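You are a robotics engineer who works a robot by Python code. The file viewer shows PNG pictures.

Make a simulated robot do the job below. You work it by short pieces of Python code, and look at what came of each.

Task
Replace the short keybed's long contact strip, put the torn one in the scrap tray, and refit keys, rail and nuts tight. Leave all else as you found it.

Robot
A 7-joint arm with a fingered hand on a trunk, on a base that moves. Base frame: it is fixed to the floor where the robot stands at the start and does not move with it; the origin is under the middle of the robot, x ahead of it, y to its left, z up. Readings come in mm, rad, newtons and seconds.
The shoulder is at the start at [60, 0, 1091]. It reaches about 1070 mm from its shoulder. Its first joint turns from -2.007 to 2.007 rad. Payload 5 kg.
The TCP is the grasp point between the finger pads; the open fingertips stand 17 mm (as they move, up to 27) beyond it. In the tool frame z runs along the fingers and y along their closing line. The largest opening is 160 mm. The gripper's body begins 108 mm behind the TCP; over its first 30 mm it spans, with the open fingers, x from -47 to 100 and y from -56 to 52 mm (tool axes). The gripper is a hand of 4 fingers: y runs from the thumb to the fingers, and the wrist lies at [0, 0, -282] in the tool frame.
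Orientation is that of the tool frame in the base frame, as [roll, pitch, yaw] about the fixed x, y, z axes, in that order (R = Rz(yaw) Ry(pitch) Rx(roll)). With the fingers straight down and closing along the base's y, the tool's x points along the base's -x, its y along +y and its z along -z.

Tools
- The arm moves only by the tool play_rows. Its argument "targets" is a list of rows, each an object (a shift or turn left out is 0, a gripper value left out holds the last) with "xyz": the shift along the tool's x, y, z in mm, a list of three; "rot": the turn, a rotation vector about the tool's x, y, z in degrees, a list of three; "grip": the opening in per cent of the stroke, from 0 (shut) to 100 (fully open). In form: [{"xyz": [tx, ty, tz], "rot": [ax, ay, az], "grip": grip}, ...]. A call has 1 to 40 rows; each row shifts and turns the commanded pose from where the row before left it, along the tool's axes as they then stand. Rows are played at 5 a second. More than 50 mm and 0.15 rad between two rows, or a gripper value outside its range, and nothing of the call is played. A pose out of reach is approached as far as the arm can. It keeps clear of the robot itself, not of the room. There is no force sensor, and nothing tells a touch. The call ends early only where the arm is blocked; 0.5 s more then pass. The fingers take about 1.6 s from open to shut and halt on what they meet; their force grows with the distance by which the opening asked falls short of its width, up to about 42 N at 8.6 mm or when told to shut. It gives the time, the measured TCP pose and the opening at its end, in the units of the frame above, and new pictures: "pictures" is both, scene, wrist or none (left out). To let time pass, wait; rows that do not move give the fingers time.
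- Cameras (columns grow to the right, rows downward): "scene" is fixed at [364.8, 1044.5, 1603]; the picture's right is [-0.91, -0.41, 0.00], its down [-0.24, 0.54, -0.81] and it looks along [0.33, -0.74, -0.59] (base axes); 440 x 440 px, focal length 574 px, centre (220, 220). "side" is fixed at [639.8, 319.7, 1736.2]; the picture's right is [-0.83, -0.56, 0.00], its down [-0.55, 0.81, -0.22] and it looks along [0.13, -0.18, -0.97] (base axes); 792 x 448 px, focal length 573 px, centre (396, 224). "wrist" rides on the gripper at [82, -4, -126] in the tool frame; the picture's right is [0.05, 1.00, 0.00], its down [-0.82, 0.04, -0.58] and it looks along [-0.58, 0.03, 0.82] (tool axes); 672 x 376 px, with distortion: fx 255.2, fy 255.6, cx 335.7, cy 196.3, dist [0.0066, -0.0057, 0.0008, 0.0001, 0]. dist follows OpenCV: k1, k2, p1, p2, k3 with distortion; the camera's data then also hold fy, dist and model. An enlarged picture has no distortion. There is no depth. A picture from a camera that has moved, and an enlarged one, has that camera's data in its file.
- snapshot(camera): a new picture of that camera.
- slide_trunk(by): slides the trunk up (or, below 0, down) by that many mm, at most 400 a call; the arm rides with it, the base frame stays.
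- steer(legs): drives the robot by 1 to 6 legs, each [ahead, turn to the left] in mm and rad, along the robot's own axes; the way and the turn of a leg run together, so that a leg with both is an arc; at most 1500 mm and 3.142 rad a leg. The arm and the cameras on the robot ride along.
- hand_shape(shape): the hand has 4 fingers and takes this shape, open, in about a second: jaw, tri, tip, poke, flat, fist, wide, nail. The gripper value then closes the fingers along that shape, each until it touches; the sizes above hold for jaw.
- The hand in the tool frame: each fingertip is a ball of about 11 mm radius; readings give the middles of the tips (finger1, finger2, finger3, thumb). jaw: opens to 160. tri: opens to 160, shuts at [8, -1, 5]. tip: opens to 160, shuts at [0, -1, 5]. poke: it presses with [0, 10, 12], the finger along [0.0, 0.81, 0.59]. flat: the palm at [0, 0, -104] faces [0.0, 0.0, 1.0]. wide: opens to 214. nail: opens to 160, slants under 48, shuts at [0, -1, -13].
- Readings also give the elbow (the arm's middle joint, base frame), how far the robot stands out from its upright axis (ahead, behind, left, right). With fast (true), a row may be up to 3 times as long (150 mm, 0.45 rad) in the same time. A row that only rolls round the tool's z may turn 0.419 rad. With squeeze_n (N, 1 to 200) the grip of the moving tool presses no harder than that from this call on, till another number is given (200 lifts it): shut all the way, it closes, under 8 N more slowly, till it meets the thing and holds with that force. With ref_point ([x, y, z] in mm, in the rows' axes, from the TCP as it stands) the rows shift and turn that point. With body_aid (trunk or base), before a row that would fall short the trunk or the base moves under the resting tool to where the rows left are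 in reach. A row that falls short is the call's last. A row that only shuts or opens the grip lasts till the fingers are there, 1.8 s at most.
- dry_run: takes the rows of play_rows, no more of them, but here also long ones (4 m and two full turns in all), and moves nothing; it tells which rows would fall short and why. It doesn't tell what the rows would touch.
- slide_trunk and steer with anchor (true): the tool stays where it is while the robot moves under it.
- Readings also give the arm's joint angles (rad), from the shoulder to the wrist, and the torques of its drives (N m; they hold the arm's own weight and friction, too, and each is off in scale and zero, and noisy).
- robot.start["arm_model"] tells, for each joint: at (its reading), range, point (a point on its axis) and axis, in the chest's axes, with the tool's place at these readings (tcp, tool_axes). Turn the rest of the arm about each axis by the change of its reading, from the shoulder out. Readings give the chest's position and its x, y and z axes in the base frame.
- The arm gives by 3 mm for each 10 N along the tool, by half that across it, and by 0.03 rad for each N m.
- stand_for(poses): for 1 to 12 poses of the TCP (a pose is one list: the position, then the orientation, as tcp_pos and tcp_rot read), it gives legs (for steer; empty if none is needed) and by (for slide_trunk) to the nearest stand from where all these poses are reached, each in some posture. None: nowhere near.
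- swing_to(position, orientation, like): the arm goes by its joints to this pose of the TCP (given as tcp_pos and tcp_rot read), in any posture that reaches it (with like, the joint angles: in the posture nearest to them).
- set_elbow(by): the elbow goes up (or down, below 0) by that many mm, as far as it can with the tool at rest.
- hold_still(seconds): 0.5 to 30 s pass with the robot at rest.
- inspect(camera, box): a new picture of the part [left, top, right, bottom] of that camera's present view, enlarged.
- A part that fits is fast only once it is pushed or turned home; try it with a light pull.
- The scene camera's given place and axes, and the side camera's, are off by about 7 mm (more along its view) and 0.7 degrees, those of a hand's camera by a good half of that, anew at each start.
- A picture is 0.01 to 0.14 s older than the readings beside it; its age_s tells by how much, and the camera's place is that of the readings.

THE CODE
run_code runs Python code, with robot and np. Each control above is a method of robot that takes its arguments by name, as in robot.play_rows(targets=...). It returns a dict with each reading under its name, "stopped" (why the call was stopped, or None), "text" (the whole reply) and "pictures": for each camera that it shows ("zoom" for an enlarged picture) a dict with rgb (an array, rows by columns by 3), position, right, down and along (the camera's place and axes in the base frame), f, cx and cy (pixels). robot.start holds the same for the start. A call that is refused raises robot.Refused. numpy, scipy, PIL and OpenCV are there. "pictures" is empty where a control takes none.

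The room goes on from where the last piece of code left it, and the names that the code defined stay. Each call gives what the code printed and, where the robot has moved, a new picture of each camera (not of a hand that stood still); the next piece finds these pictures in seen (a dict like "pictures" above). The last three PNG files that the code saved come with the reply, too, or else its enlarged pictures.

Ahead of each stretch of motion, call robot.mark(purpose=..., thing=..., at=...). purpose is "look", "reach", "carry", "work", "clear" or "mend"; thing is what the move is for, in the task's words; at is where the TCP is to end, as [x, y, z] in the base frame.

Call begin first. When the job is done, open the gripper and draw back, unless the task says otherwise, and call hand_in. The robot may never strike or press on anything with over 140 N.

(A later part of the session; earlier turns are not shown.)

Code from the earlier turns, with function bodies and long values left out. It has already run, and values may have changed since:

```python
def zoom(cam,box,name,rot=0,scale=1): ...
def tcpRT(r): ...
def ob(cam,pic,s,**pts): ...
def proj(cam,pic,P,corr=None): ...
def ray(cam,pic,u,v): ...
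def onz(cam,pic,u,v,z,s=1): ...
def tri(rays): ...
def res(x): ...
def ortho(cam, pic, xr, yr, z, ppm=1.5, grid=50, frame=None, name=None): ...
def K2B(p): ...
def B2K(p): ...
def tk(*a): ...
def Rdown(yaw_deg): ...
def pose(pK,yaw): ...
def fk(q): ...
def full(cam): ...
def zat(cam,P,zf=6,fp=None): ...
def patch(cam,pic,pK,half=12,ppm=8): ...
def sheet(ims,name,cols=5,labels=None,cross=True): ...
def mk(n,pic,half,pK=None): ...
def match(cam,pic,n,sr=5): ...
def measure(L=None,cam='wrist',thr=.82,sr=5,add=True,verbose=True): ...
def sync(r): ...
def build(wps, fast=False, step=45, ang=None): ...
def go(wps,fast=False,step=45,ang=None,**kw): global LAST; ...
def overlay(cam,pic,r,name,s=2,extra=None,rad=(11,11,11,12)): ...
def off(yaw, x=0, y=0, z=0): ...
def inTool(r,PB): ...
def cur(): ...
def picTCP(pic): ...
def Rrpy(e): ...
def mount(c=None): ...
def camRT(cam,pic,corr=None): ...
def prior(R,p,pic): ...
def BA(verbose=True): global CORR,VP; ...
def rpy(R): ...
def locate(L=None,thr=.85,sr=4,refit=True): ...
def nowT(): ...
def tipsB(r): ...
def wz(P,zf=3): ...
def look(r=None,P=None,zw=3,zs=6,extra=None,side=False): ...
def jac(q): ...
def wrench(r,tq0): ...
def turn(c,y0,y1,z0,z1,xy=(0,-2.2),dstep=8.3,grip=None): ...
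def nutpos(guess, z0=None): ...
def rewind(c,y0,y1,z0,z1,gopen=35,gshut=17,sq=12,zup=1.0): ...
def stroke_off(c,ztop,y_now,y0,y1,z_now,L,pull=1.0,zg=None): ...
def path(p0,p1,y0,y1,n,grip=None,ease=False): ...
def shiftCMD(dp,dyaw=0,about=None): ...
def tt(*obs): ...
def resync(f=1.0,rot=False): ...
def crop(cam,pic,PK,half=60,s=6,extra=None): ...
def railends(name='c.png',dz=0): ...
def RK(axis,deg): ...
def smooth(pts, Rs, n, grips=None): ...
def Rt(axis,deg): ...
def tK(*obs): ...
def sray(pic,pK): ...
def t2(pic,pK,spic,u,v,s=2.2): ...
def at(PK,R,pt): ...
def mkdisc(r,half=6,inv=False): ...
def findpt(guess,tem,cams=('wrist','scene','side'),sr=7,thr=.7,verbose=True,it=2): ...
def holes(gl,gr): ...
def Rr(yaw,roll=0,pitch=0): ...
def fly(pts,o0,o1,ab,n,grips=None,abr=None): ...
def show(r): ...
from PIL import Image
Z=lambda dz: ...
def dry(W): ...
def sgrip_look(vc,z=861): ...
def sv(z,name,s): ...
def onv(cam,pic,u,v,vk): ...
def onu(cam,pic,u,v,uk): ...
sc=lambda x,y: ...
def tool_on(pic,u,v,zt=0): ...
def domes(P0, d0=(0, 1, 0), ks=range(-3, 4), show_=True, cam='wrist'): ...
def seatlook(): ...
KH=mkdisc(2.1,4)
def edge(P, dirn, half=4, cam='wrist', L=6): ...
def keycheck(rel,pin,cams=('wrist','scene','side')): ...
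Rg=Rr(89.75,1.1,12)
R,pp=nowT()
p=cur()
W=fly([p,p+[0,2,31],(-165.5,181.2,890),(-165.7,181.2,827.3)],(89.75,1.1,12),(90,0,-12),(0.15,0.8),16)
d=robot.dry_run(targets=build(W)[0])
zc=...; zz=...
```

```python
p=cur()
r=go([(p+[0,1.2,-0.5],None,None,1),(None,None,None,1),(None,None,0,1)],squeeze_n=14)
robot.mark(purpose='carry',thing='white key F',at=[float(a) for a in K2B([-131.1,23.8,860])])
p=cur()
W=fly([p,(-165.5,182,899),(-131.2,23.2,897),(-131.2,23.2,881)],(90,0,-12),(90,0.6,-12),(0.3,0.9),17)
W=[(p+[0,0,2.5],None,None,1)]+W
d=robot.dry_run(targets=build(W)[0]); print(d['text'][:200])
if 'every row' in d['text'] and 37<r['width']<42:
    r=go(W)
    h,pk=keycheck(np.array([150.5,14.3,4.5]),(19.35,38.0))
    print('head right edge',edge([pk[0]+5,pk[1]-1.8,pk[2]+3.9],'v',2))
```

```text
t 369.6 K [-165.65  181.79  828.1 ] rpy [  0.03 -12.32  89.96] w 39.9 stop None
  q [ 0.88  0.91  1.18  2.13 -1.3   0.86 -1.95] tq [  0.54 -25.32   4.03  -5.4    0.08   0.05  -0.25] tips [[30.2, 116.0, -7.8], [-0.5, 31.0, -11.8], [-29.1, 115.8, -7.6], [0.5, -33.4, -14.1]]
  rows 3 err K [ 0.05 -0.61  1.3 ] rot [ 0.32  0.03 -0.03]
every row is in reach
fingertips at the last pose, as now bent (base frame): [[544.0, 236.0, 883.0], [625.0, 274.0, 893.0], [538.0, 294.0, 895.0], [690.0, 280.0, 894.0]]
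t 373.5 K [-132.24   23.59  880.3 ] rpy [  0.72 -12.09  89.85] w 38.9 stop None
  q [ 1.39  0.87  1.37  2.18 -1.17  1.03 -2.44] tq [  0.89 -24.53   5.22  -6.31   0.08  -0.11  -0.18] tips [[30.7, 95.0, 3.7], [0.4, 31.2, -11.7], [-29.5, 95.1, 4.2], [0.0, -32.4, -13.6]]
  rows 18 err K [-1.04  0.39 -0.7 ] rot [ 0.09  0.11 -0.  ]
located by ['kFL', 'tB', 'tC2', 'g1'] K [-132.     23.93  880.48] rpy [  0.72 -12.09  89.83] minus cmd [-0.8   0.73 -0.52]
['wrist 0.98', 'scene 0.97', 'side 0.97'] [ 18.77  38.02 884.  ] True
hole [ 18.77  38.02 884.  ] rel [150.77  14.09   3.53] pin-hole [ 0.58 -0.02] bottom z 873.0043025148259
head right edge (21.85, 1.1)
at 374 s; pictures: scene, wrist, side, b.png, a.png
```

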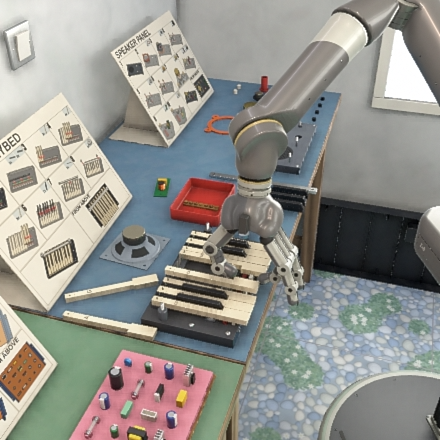

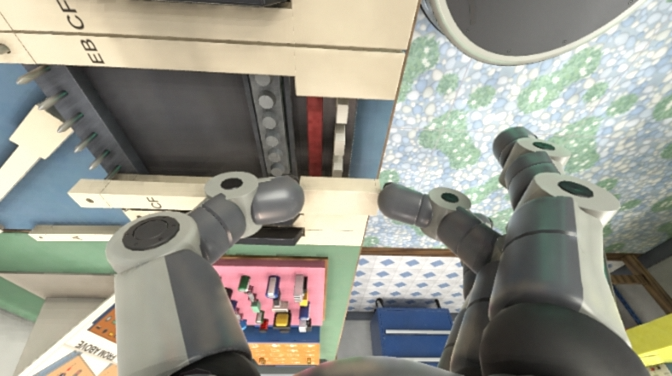

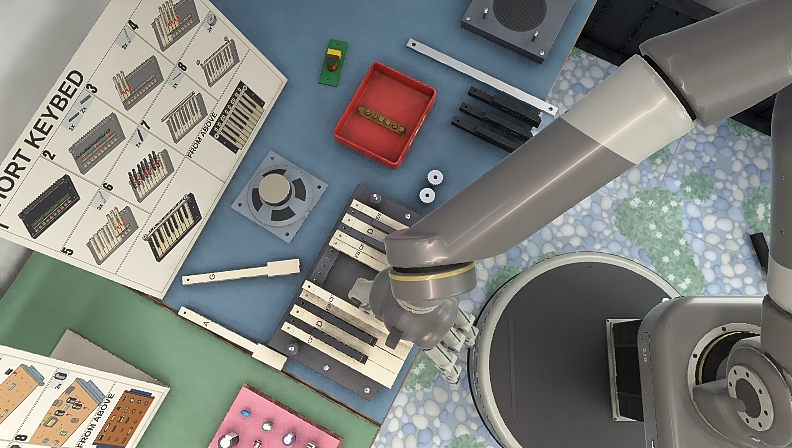

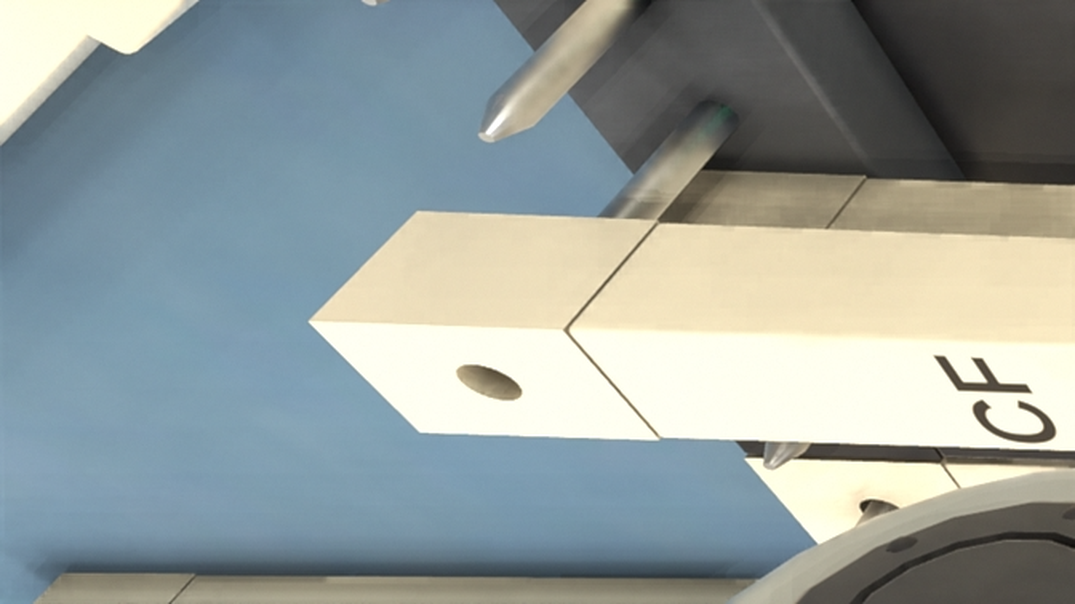

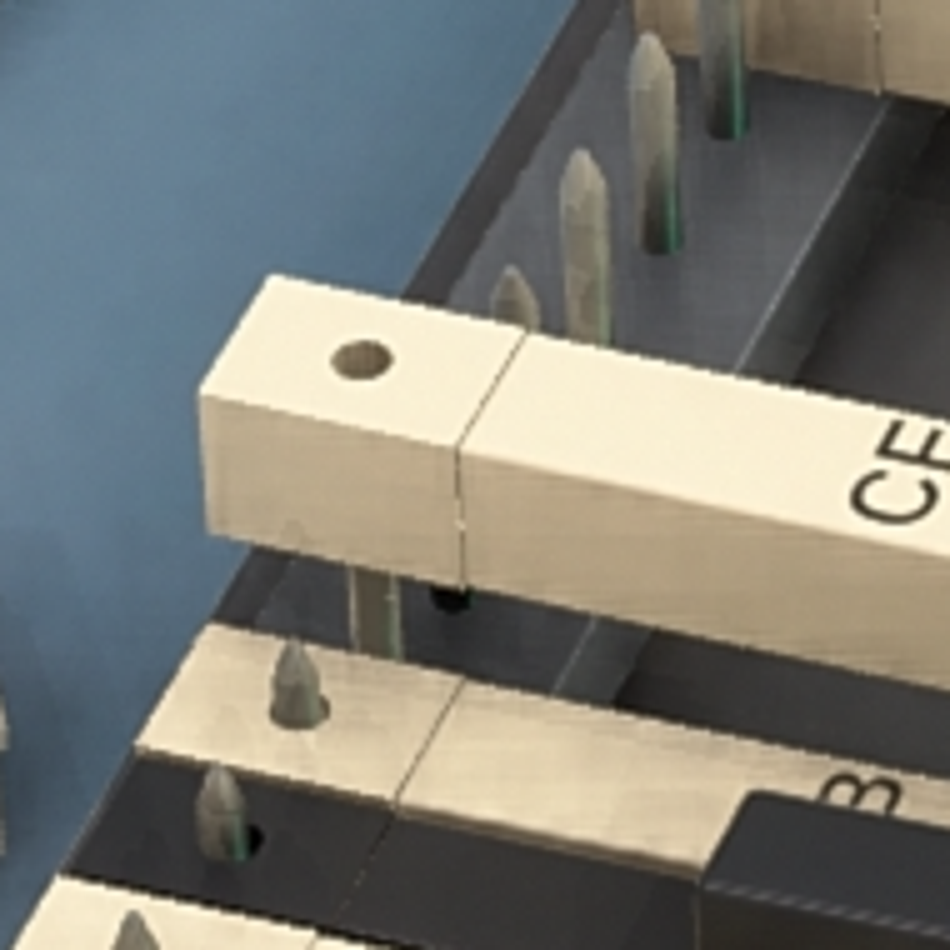

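```python
p=cur()
W=[(p+[0.5,-0.1,-dz],None,None,1) for dz in (0.8,2.5,5,8,11.5,15,17.8,19.6)]
r=go(W)
locate(refit=False); R,pp=nowT(); pk=B2K(pp)
zz=wz(K2B([-40,38,863]),2.2); sv(zz,'b.png',1.8)
zc=zat('scene',K2B([-60,30,862]),3.6); sv(zc,'a.png',2.5)
zs=zat('side',K2B([130,90,828]),2.6); ortho('side',zs,(0,230),(-10,190),831,4,20,K2B,'c.png')
```

```text
t 375.6 K [-131.74   23.63  860.5 ] rpy [  0.38 -12.03  89.9 ] w 39.9 stop None
  q [ 1.36  0.89  1.32  2.19 -1.2   0.98 -2.4 ] tq [ -0.33 -23.29   5.92  -5.94   0.24  -0.54  -0.26] tips [[30.7, 95.0, 3.7], [-0.2, 32.0, -11.6], [-29.5, 95.1, 4.2], [0.0, -32.4, -13.6]]
  rows 8 err K [-1.04  0.53 -0.9 ] rot [ 0.03 -0.23 -0.02]
located by ['kFL', 'tB', 'tC2', 'g1'] K [-131.41   22.78  862.15] rpy [  0.53 -12.04  89.81] minus cmd [-0.71 -0.32  0.75]
at 376 s; pictures: scene, wrist, side, b.png, a.png, c.png
```

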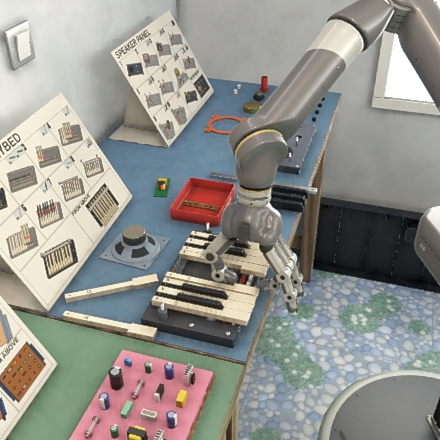

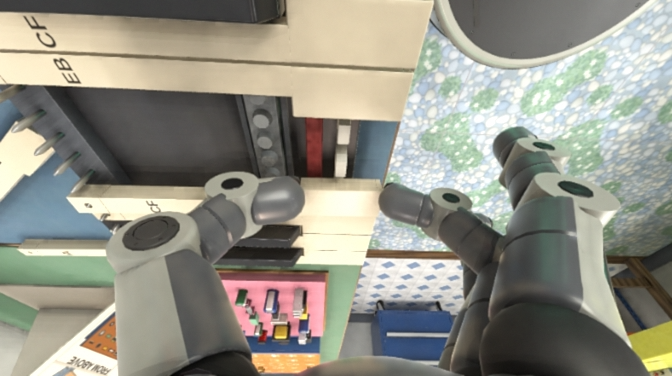

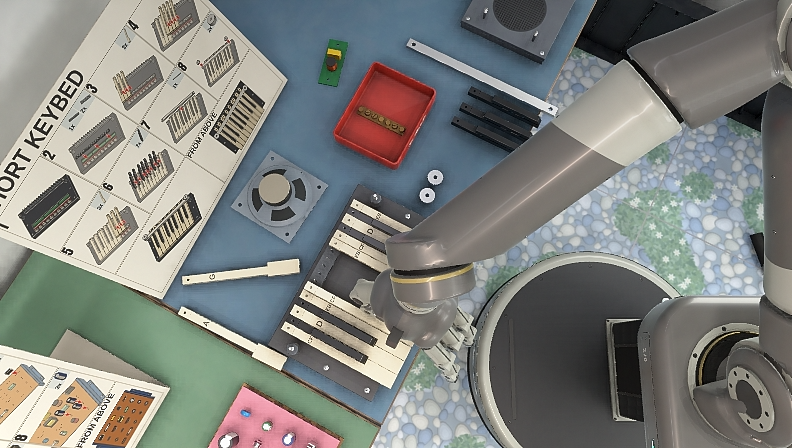

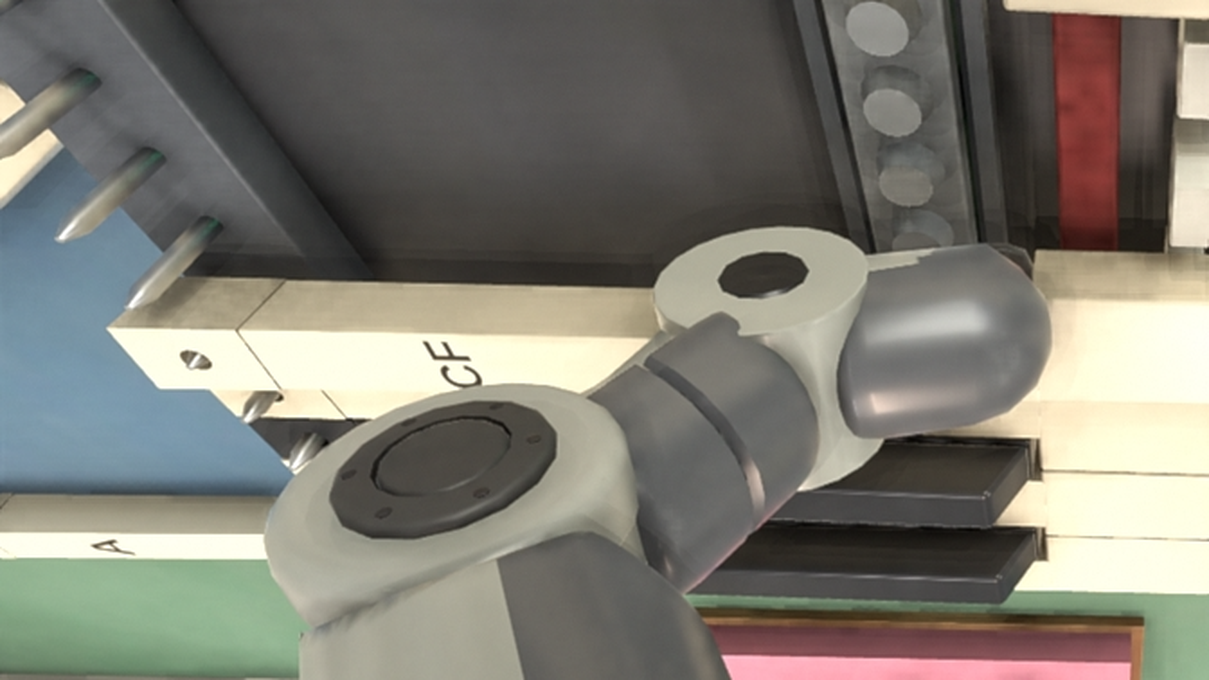

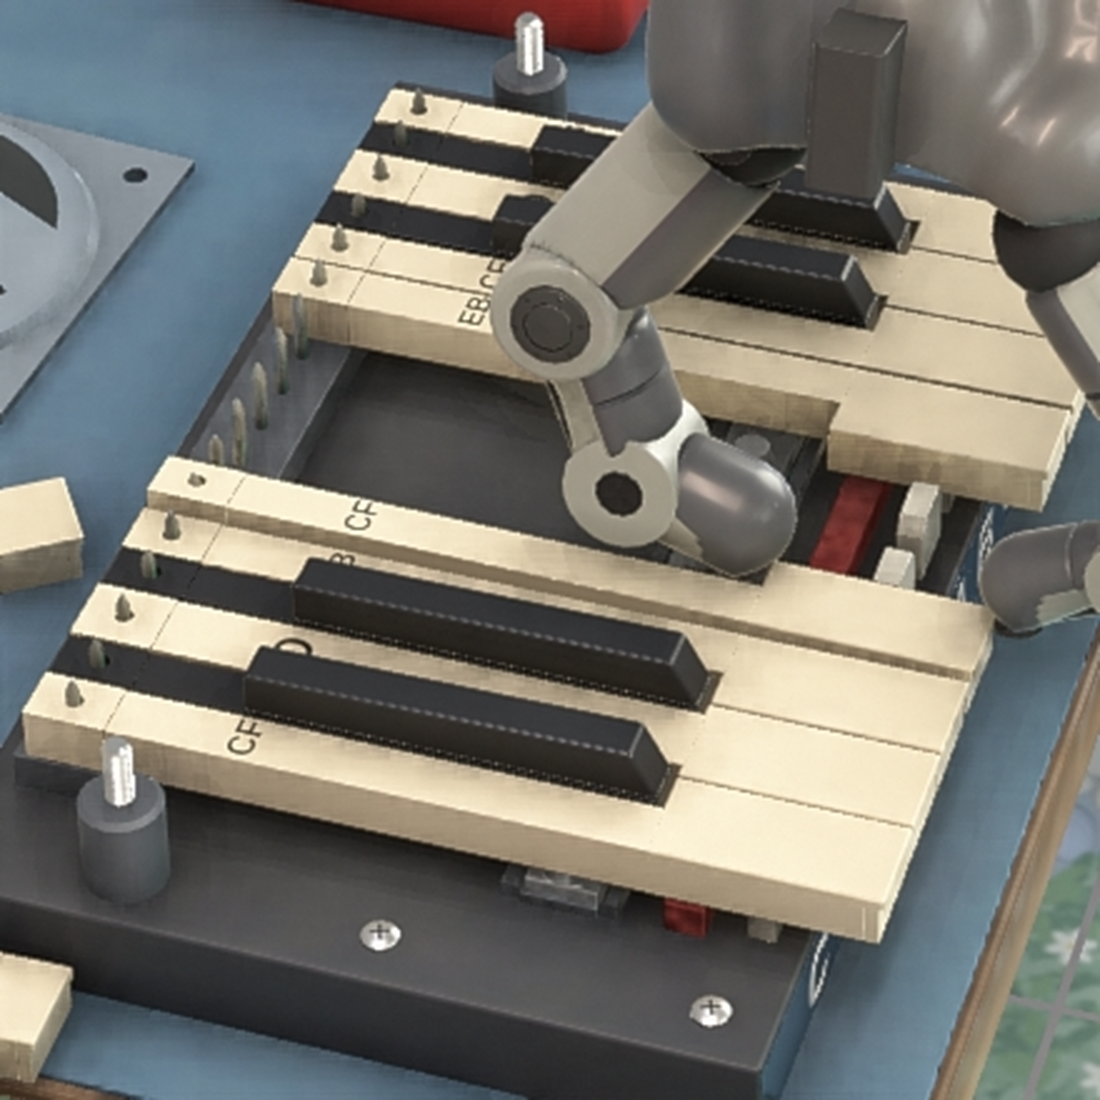

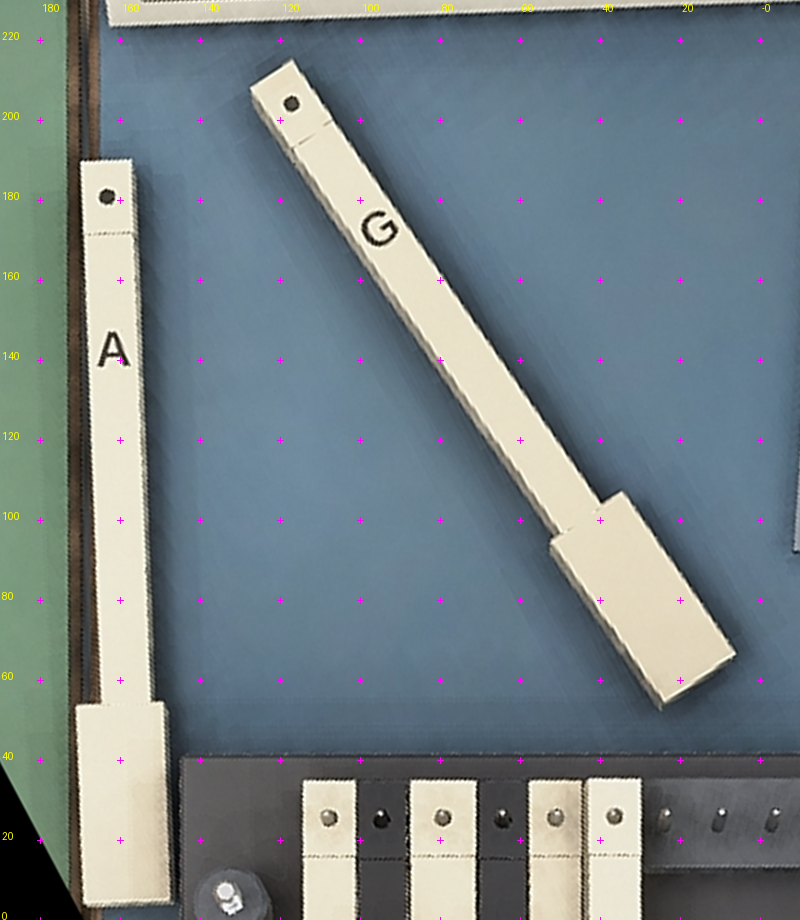

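```python
p=cur()
r=go([(p+[0,0,-1.2],None,None,1),(None,None,48,1)])
zz=wz(K2B([-40,38,863]),2.2); sv(zz,'b.png',1.8)
zc=zat('scene',K2B([-60,30,862]),3.6); sv(zc,'a.png',2.5)
hG=findpt(np.array([204,117.3,831]),KH,cams=('scene','side'),sr=4); hA=findpt(np.array([181,163.4,831]),KH,cams=('scene','side'),sr=4)
```

```text
t 376.6 K [-132.12   24.68  859.5 ] rpy [  0.49 -12.03  89.9 ] w 48.4 stop None
  q [ 1.35  0.89  1.31  2.19 -1.2   0.98 -2.4 ] tq [  0.39 -24.13   4.72  -6.09   0.08  -0.08  -0.25] tips [[29.7, 95.9, 3.9], [0.5, 34.3, -11.2], [-29.5, 95.1, 4.2], [0.2, -36.4, -13.7]]
  rows 2 err K [-1.42  1.58 -0.7 ] rot [ 0.03 -0.12  0.01]
['scene 0.97', 'side 0.98'] [203.38 116.96 832.09] True
['scene 0.98', 'side 0.99'] [180.21 163.   832.11] True
at 377 s; pictures: scene, wrist, side, b.png, a.png
```

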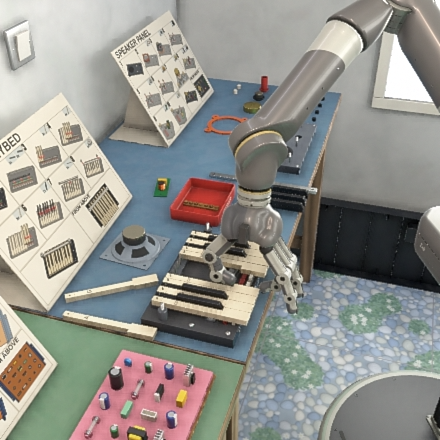

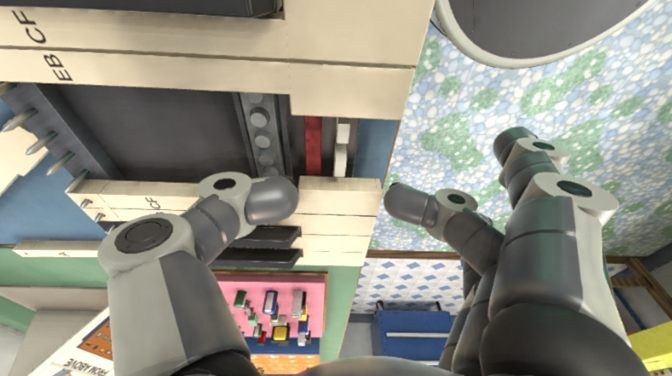

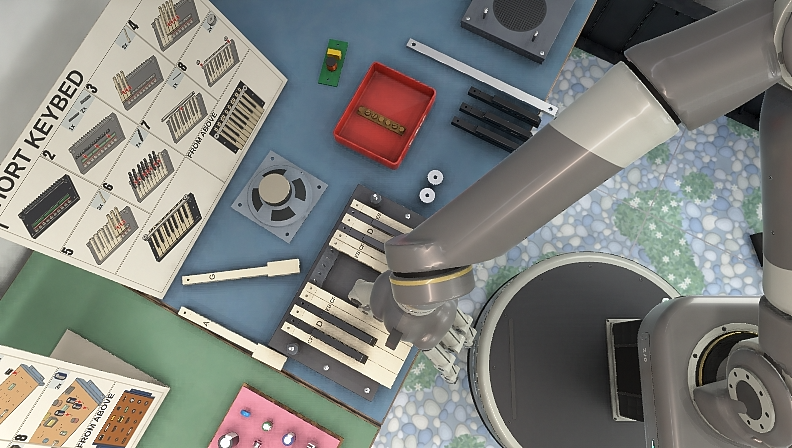

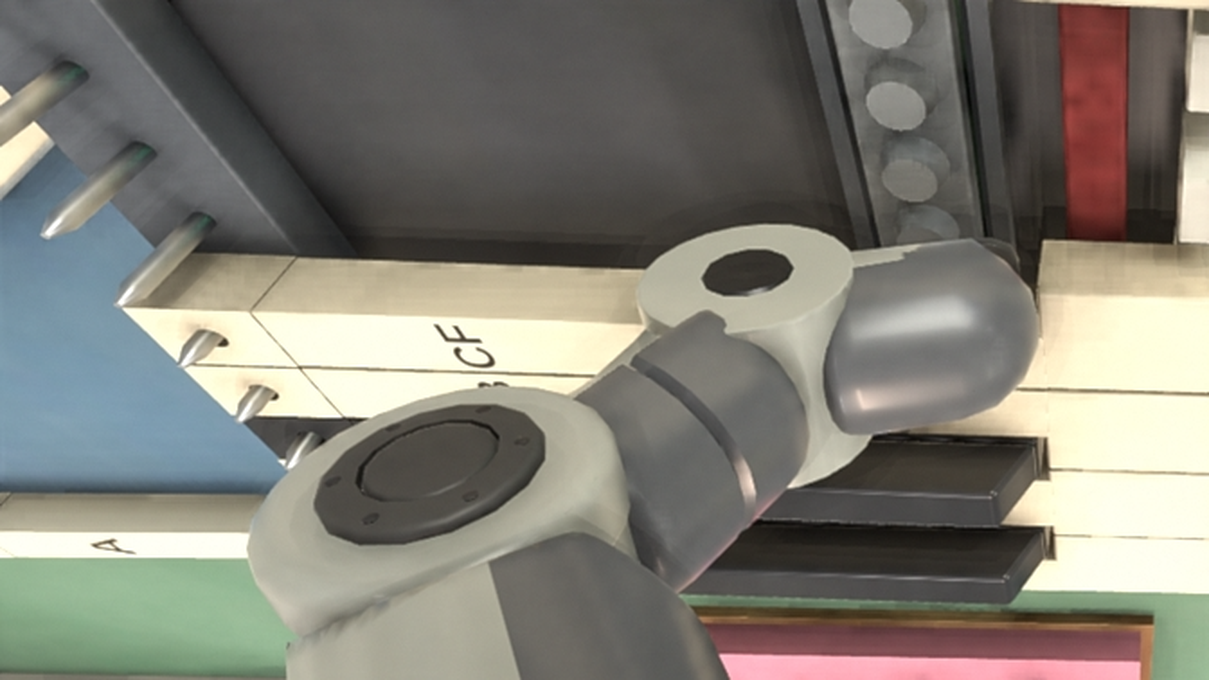

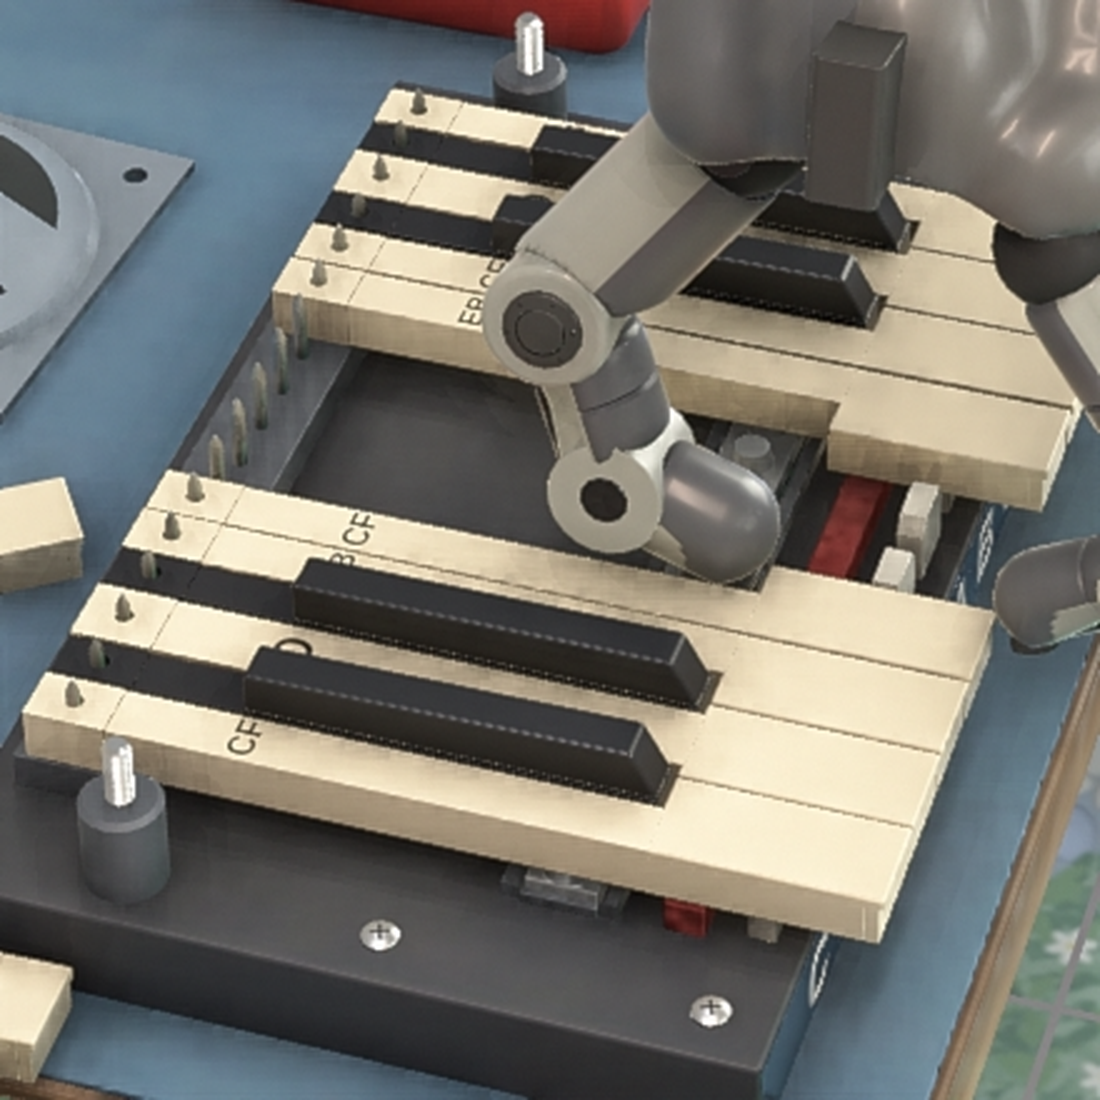

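```python
dG=np.array([np.cos(np.radians(34.7)),np.sin(np.radians(34.7))]); cG=np.array([203.7,117.05])-72*dG; print(cG)
robot.mark(purpose='reach',thing='white key G',at=[float(a) for a in K2B([*cG,827.5])])
p=cur()
W=fly([p,p+[3,0,37],(cG[0],cG[1]-0.3,896),(cG[0],cG[1]-0.3,829.0)],(90,0.6,-12),(34.7,8,0),(0.12,0.75),19,grips=([0,0.15,0.6,1],[48,48,14,14]))
d=robot.dry_run(targets=build(W)[0]); print(d['text'][:200])
if 'every row' in d['text']:
    r=go(W)
    a,b,c=look(zw=3,zs=5)
    R,pp=nowT(); pk=B2K(pp)
    h=findpt(np.array([203.7,117.05,831.5]),KH,sr=4); print('hole in tool',(K2B(h)-pp)@R,'rel',h-pk, rpy(R))
```

```text
[144.51  76.06]
every row is in reach
fingertips at the last pose, as now bent (base frame): [[838.0, 415.0, 838.0], [902.0, 388.0, 844.0], [884.0, 454.0, 838.0], [948.0, 335.0, 837.0]]
t 380.9 K [144.24  76.63 829.  ] rpy [ 8.28 -0.06 34.79] w 14.9 stop None
  q [ 0.63  1.23  0.89  0.94 -1.17  1.53 -2.11] tq [  0.66 -49.     4.04  -7.42   0.25   0.3   -0.19] tips [[29.5, 124.3, -13.8], [0.8, 18.2, -12.1], [-30.1, 125.3, -15.6], [-0.5, -19.9, -14.1]]
  rows 19 err K [-0.27  0.86 -0.  ] rot [0.27 0.12 0.09]
['wrist 0.98', 'scene 0.98', 'side 0.00'] [202.84 117.3  832.42] True
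hole in tool [-71.06   0.04  -3.84] rel [58.64 40.14  3.85] [ 8.3  -0.04 34.8 ]
at 381 s; pictures: scene, wrist, side, a.png, b.png
```

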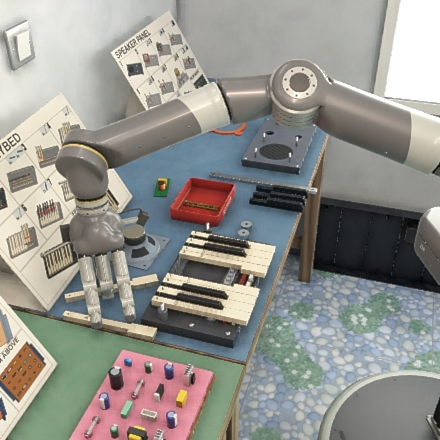

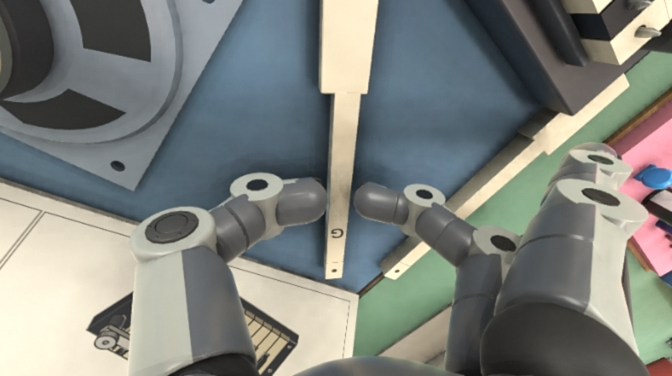

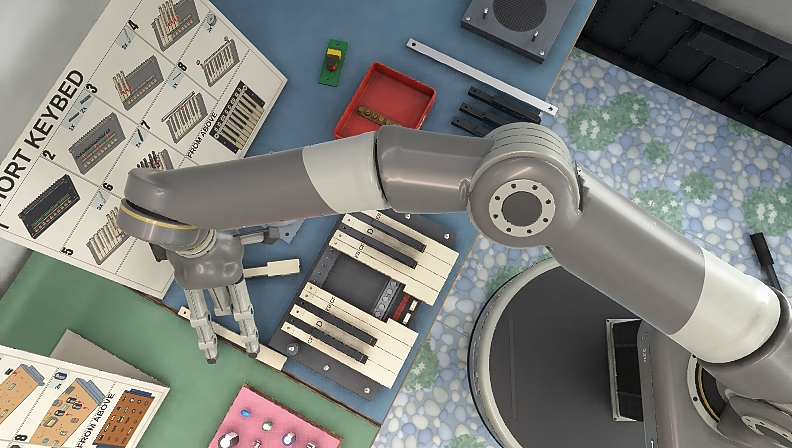

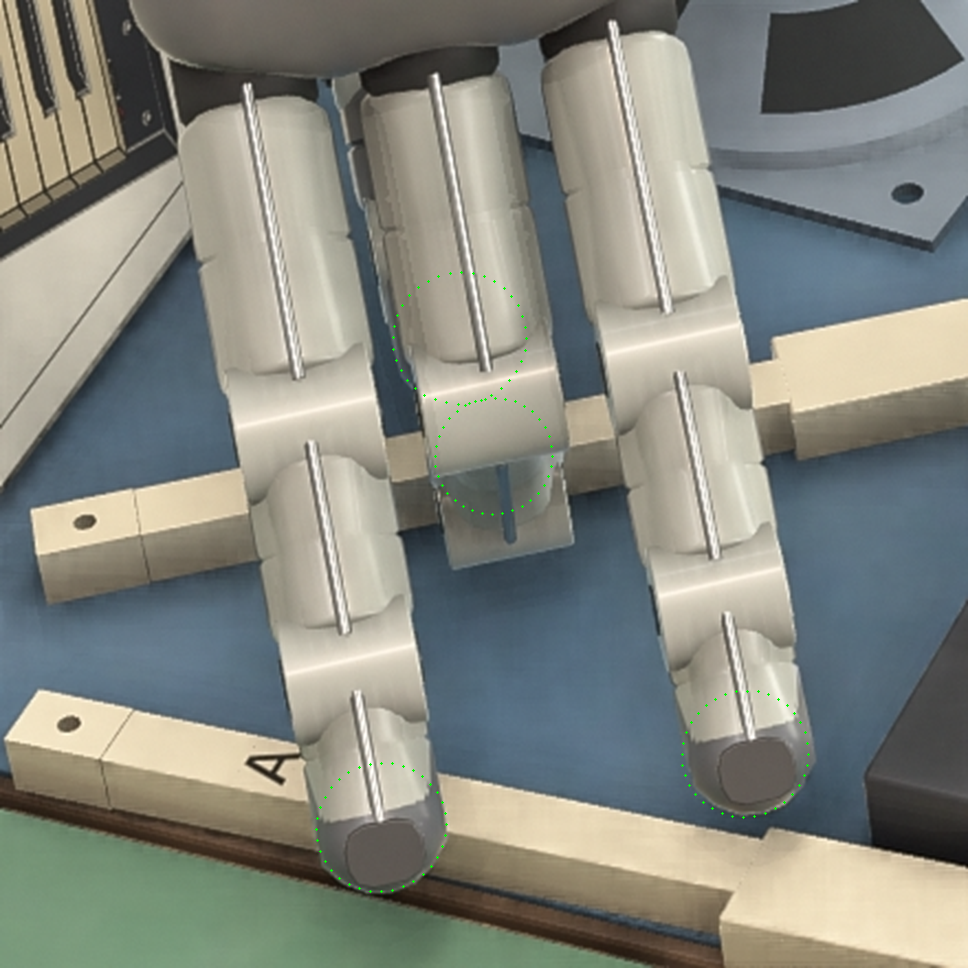

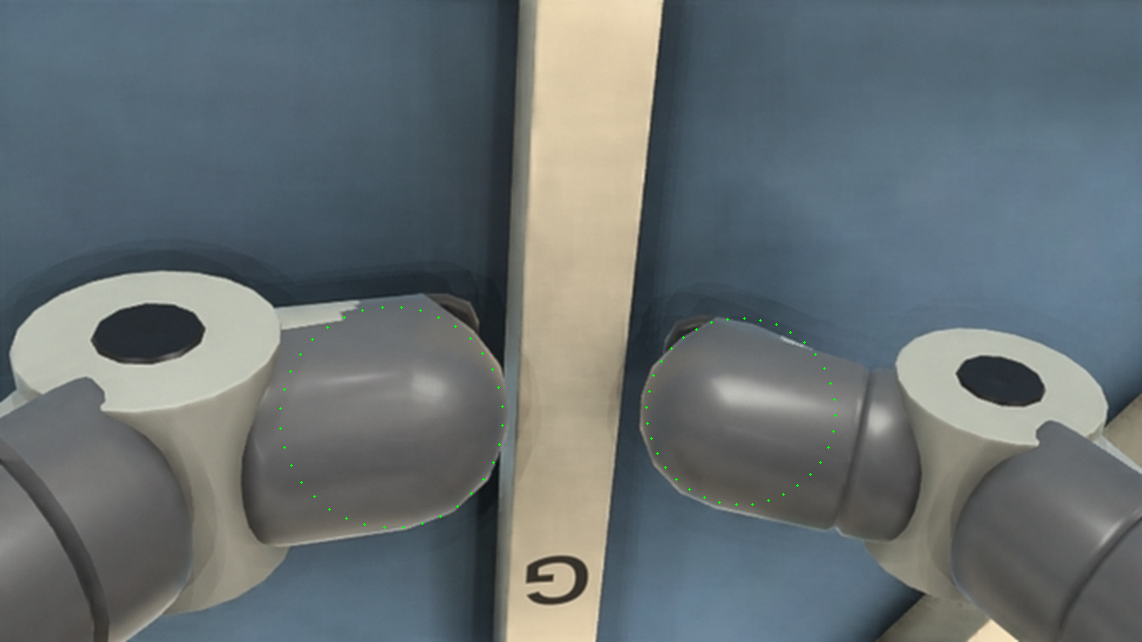

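```python
p=cur()
robot.mark(purpose='carry',thing='white key G',at=[float(a) for a in K2B([-52,12,865])])
r=go([(None,None,0,1),(p+[0,0,3],None,None,1),(p+[0,0,9],None,None,1),(p+[0,0,18],None,None,1)],squeeze_n=7)
a,b,c=look(zw=2,zs=4)
R,pp=nowT(); pk=B2K(pp)
h=findpt(B2K(pp+R@[-71,0,-3.8]),KH,sr=4); print('hole in tool',(K2B(h)-pp)@R,'rel',h-pk, rpy(R))
```

```text
t 382.8 K [144.14  77.54 847.2 ] rpy [ 8.28 -0.06 34.79] w 5.3 stop None
  q [ 0.63  1.2   0.88  0.94 -1.16  1.56 -2.12] tq [  0.16 -47.72   3.68  -8.45   0.13   0.52  -0.3 ] tips [[29.9, 102.4, 0.6], [-0.4, 12.1, -12.6], [-30.2, 97.3, 3.8], [-0.1, -16.1, -14.5]]
  rows 4 err K [-0.36  1.78  0.2 ] rot [0.27 0.12 0.09]
['wrist 0.97', 'scene 0.94', 'side 0.00'] [203.14 117.06 850.54] True
hole in tool [-71.03  -1.22  -3.88] rel [59.32 39.1   3.76] [ 8.32 -0.08 34.82]
at 383 s; pictures: scene, wrist, side, a.png, b.png
```

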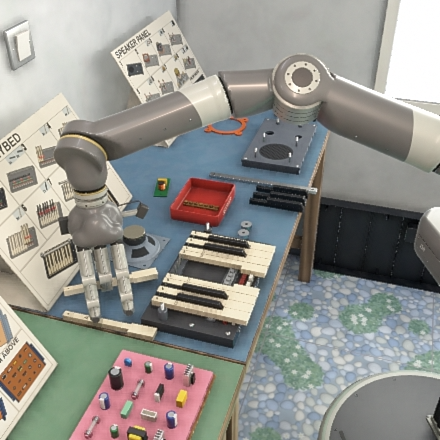

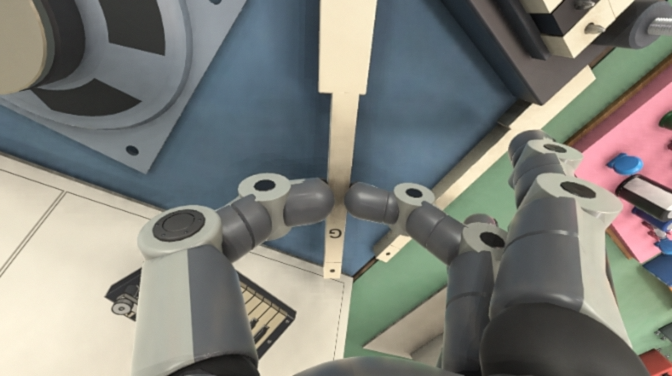

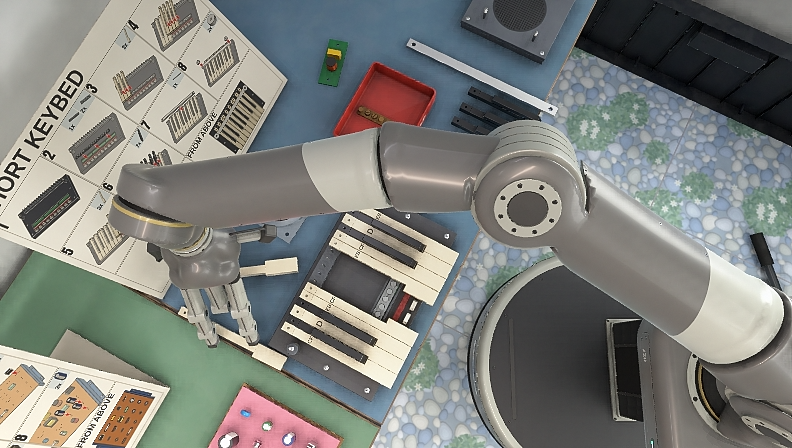

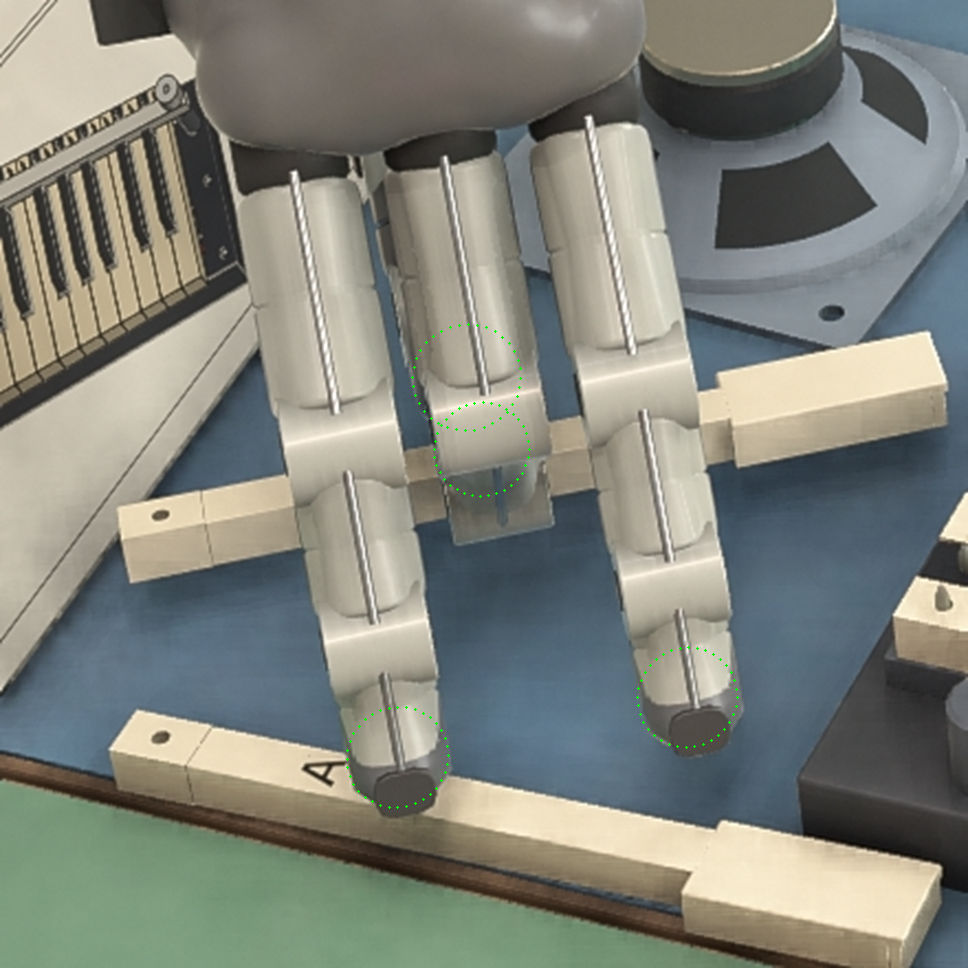

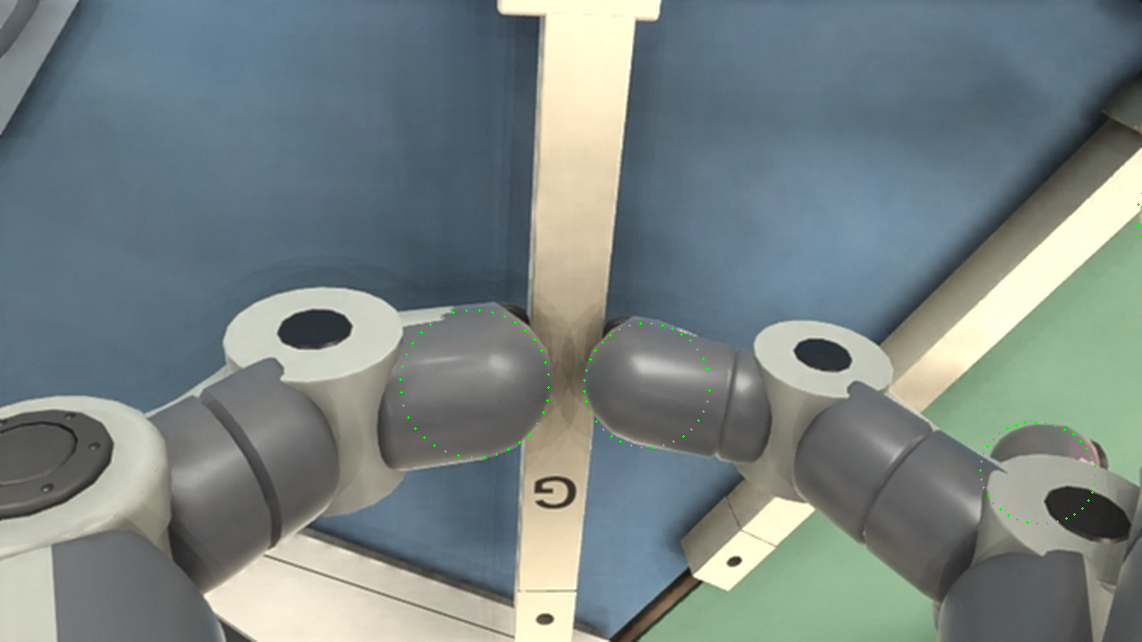

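```python
p=cur()
W=fly([p,(p[0],p[1],901),(20,30,901),(-51.3,12.4,898),(-51.3,12.4,881)],(34.7,8,0),(0,7,0),(0.25,0.85),17)
d=robot.dry_run(targets=build(W)[0]); print(d['text'][:200])
if 'every row' in d['text']:
    r=go(W)
    h,pk=keycheck(np.array([71,-1.7,3.7]),(19.4,12.0))
    zt=pk[2]+3.7
    print('head L',edge([-125,20.6,zt+0.7],'v',2.5),'head R',edge([-125,-1.3,zt-0.8],'v',2.5),'tail L',edge([-90,17.6,zt+.4],'v',2),'tail L rear',edge([5,17.6,zt+.4],'v',2))
    sv(wz(K2B([-105,10,zt]),3),'c.png',1.7)
```

```text
every row is in reach
fingertips at the last pose, as now bent (base frame): [[695.0, 375.0, 892.0], [735.0, 288.0, 894.0], [755.0, 379.0, 889.0], [738.0, 261.0, 892.0]]
t 386.5 K [-52.22  13.97 879.7 ] rpy [7.02 0.11 0.24] w 5.2 stop None
  q [ 1.12  0.75  1.07  1.93 -0.98  1.03 -1.09] tq [  0.88 -28.61   3.53  -8.04   0.03   0.    -0.31] tips [[30.1, 94.8, 4.0], [-0.4, 12.1, -12.6], [-29.9, 94.3, 3.8], [-0.1, -16.1, -14.5]]
  rows 17 err K [-0.92  1.57 -1.3 ] rot [0.02 0.11 0.24]
located by [] K [-52.24  14.17 879.87] rpy [7.   0.09 0.18] minus cmd [-0.94  1.77 -1.13]
['wrist 0.97', 'scene 0.30', 'side 0.30'] [ 19.03  12.62 883.57] z assumed
hole [ 19.03  12.62 883.57] rel [71.26 -1.56  3.7 ] pin-hole [ 0.37 -0.62] bottom z 872.5735393681582
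head L (21.54, -4.5) head R (-0.44, 23.8) tail L (18.56, -21.3) tail L rear (18.8, -8.4)
at 387 s; pictures: scene, wrist, side, b.png, a.png, c.png
```

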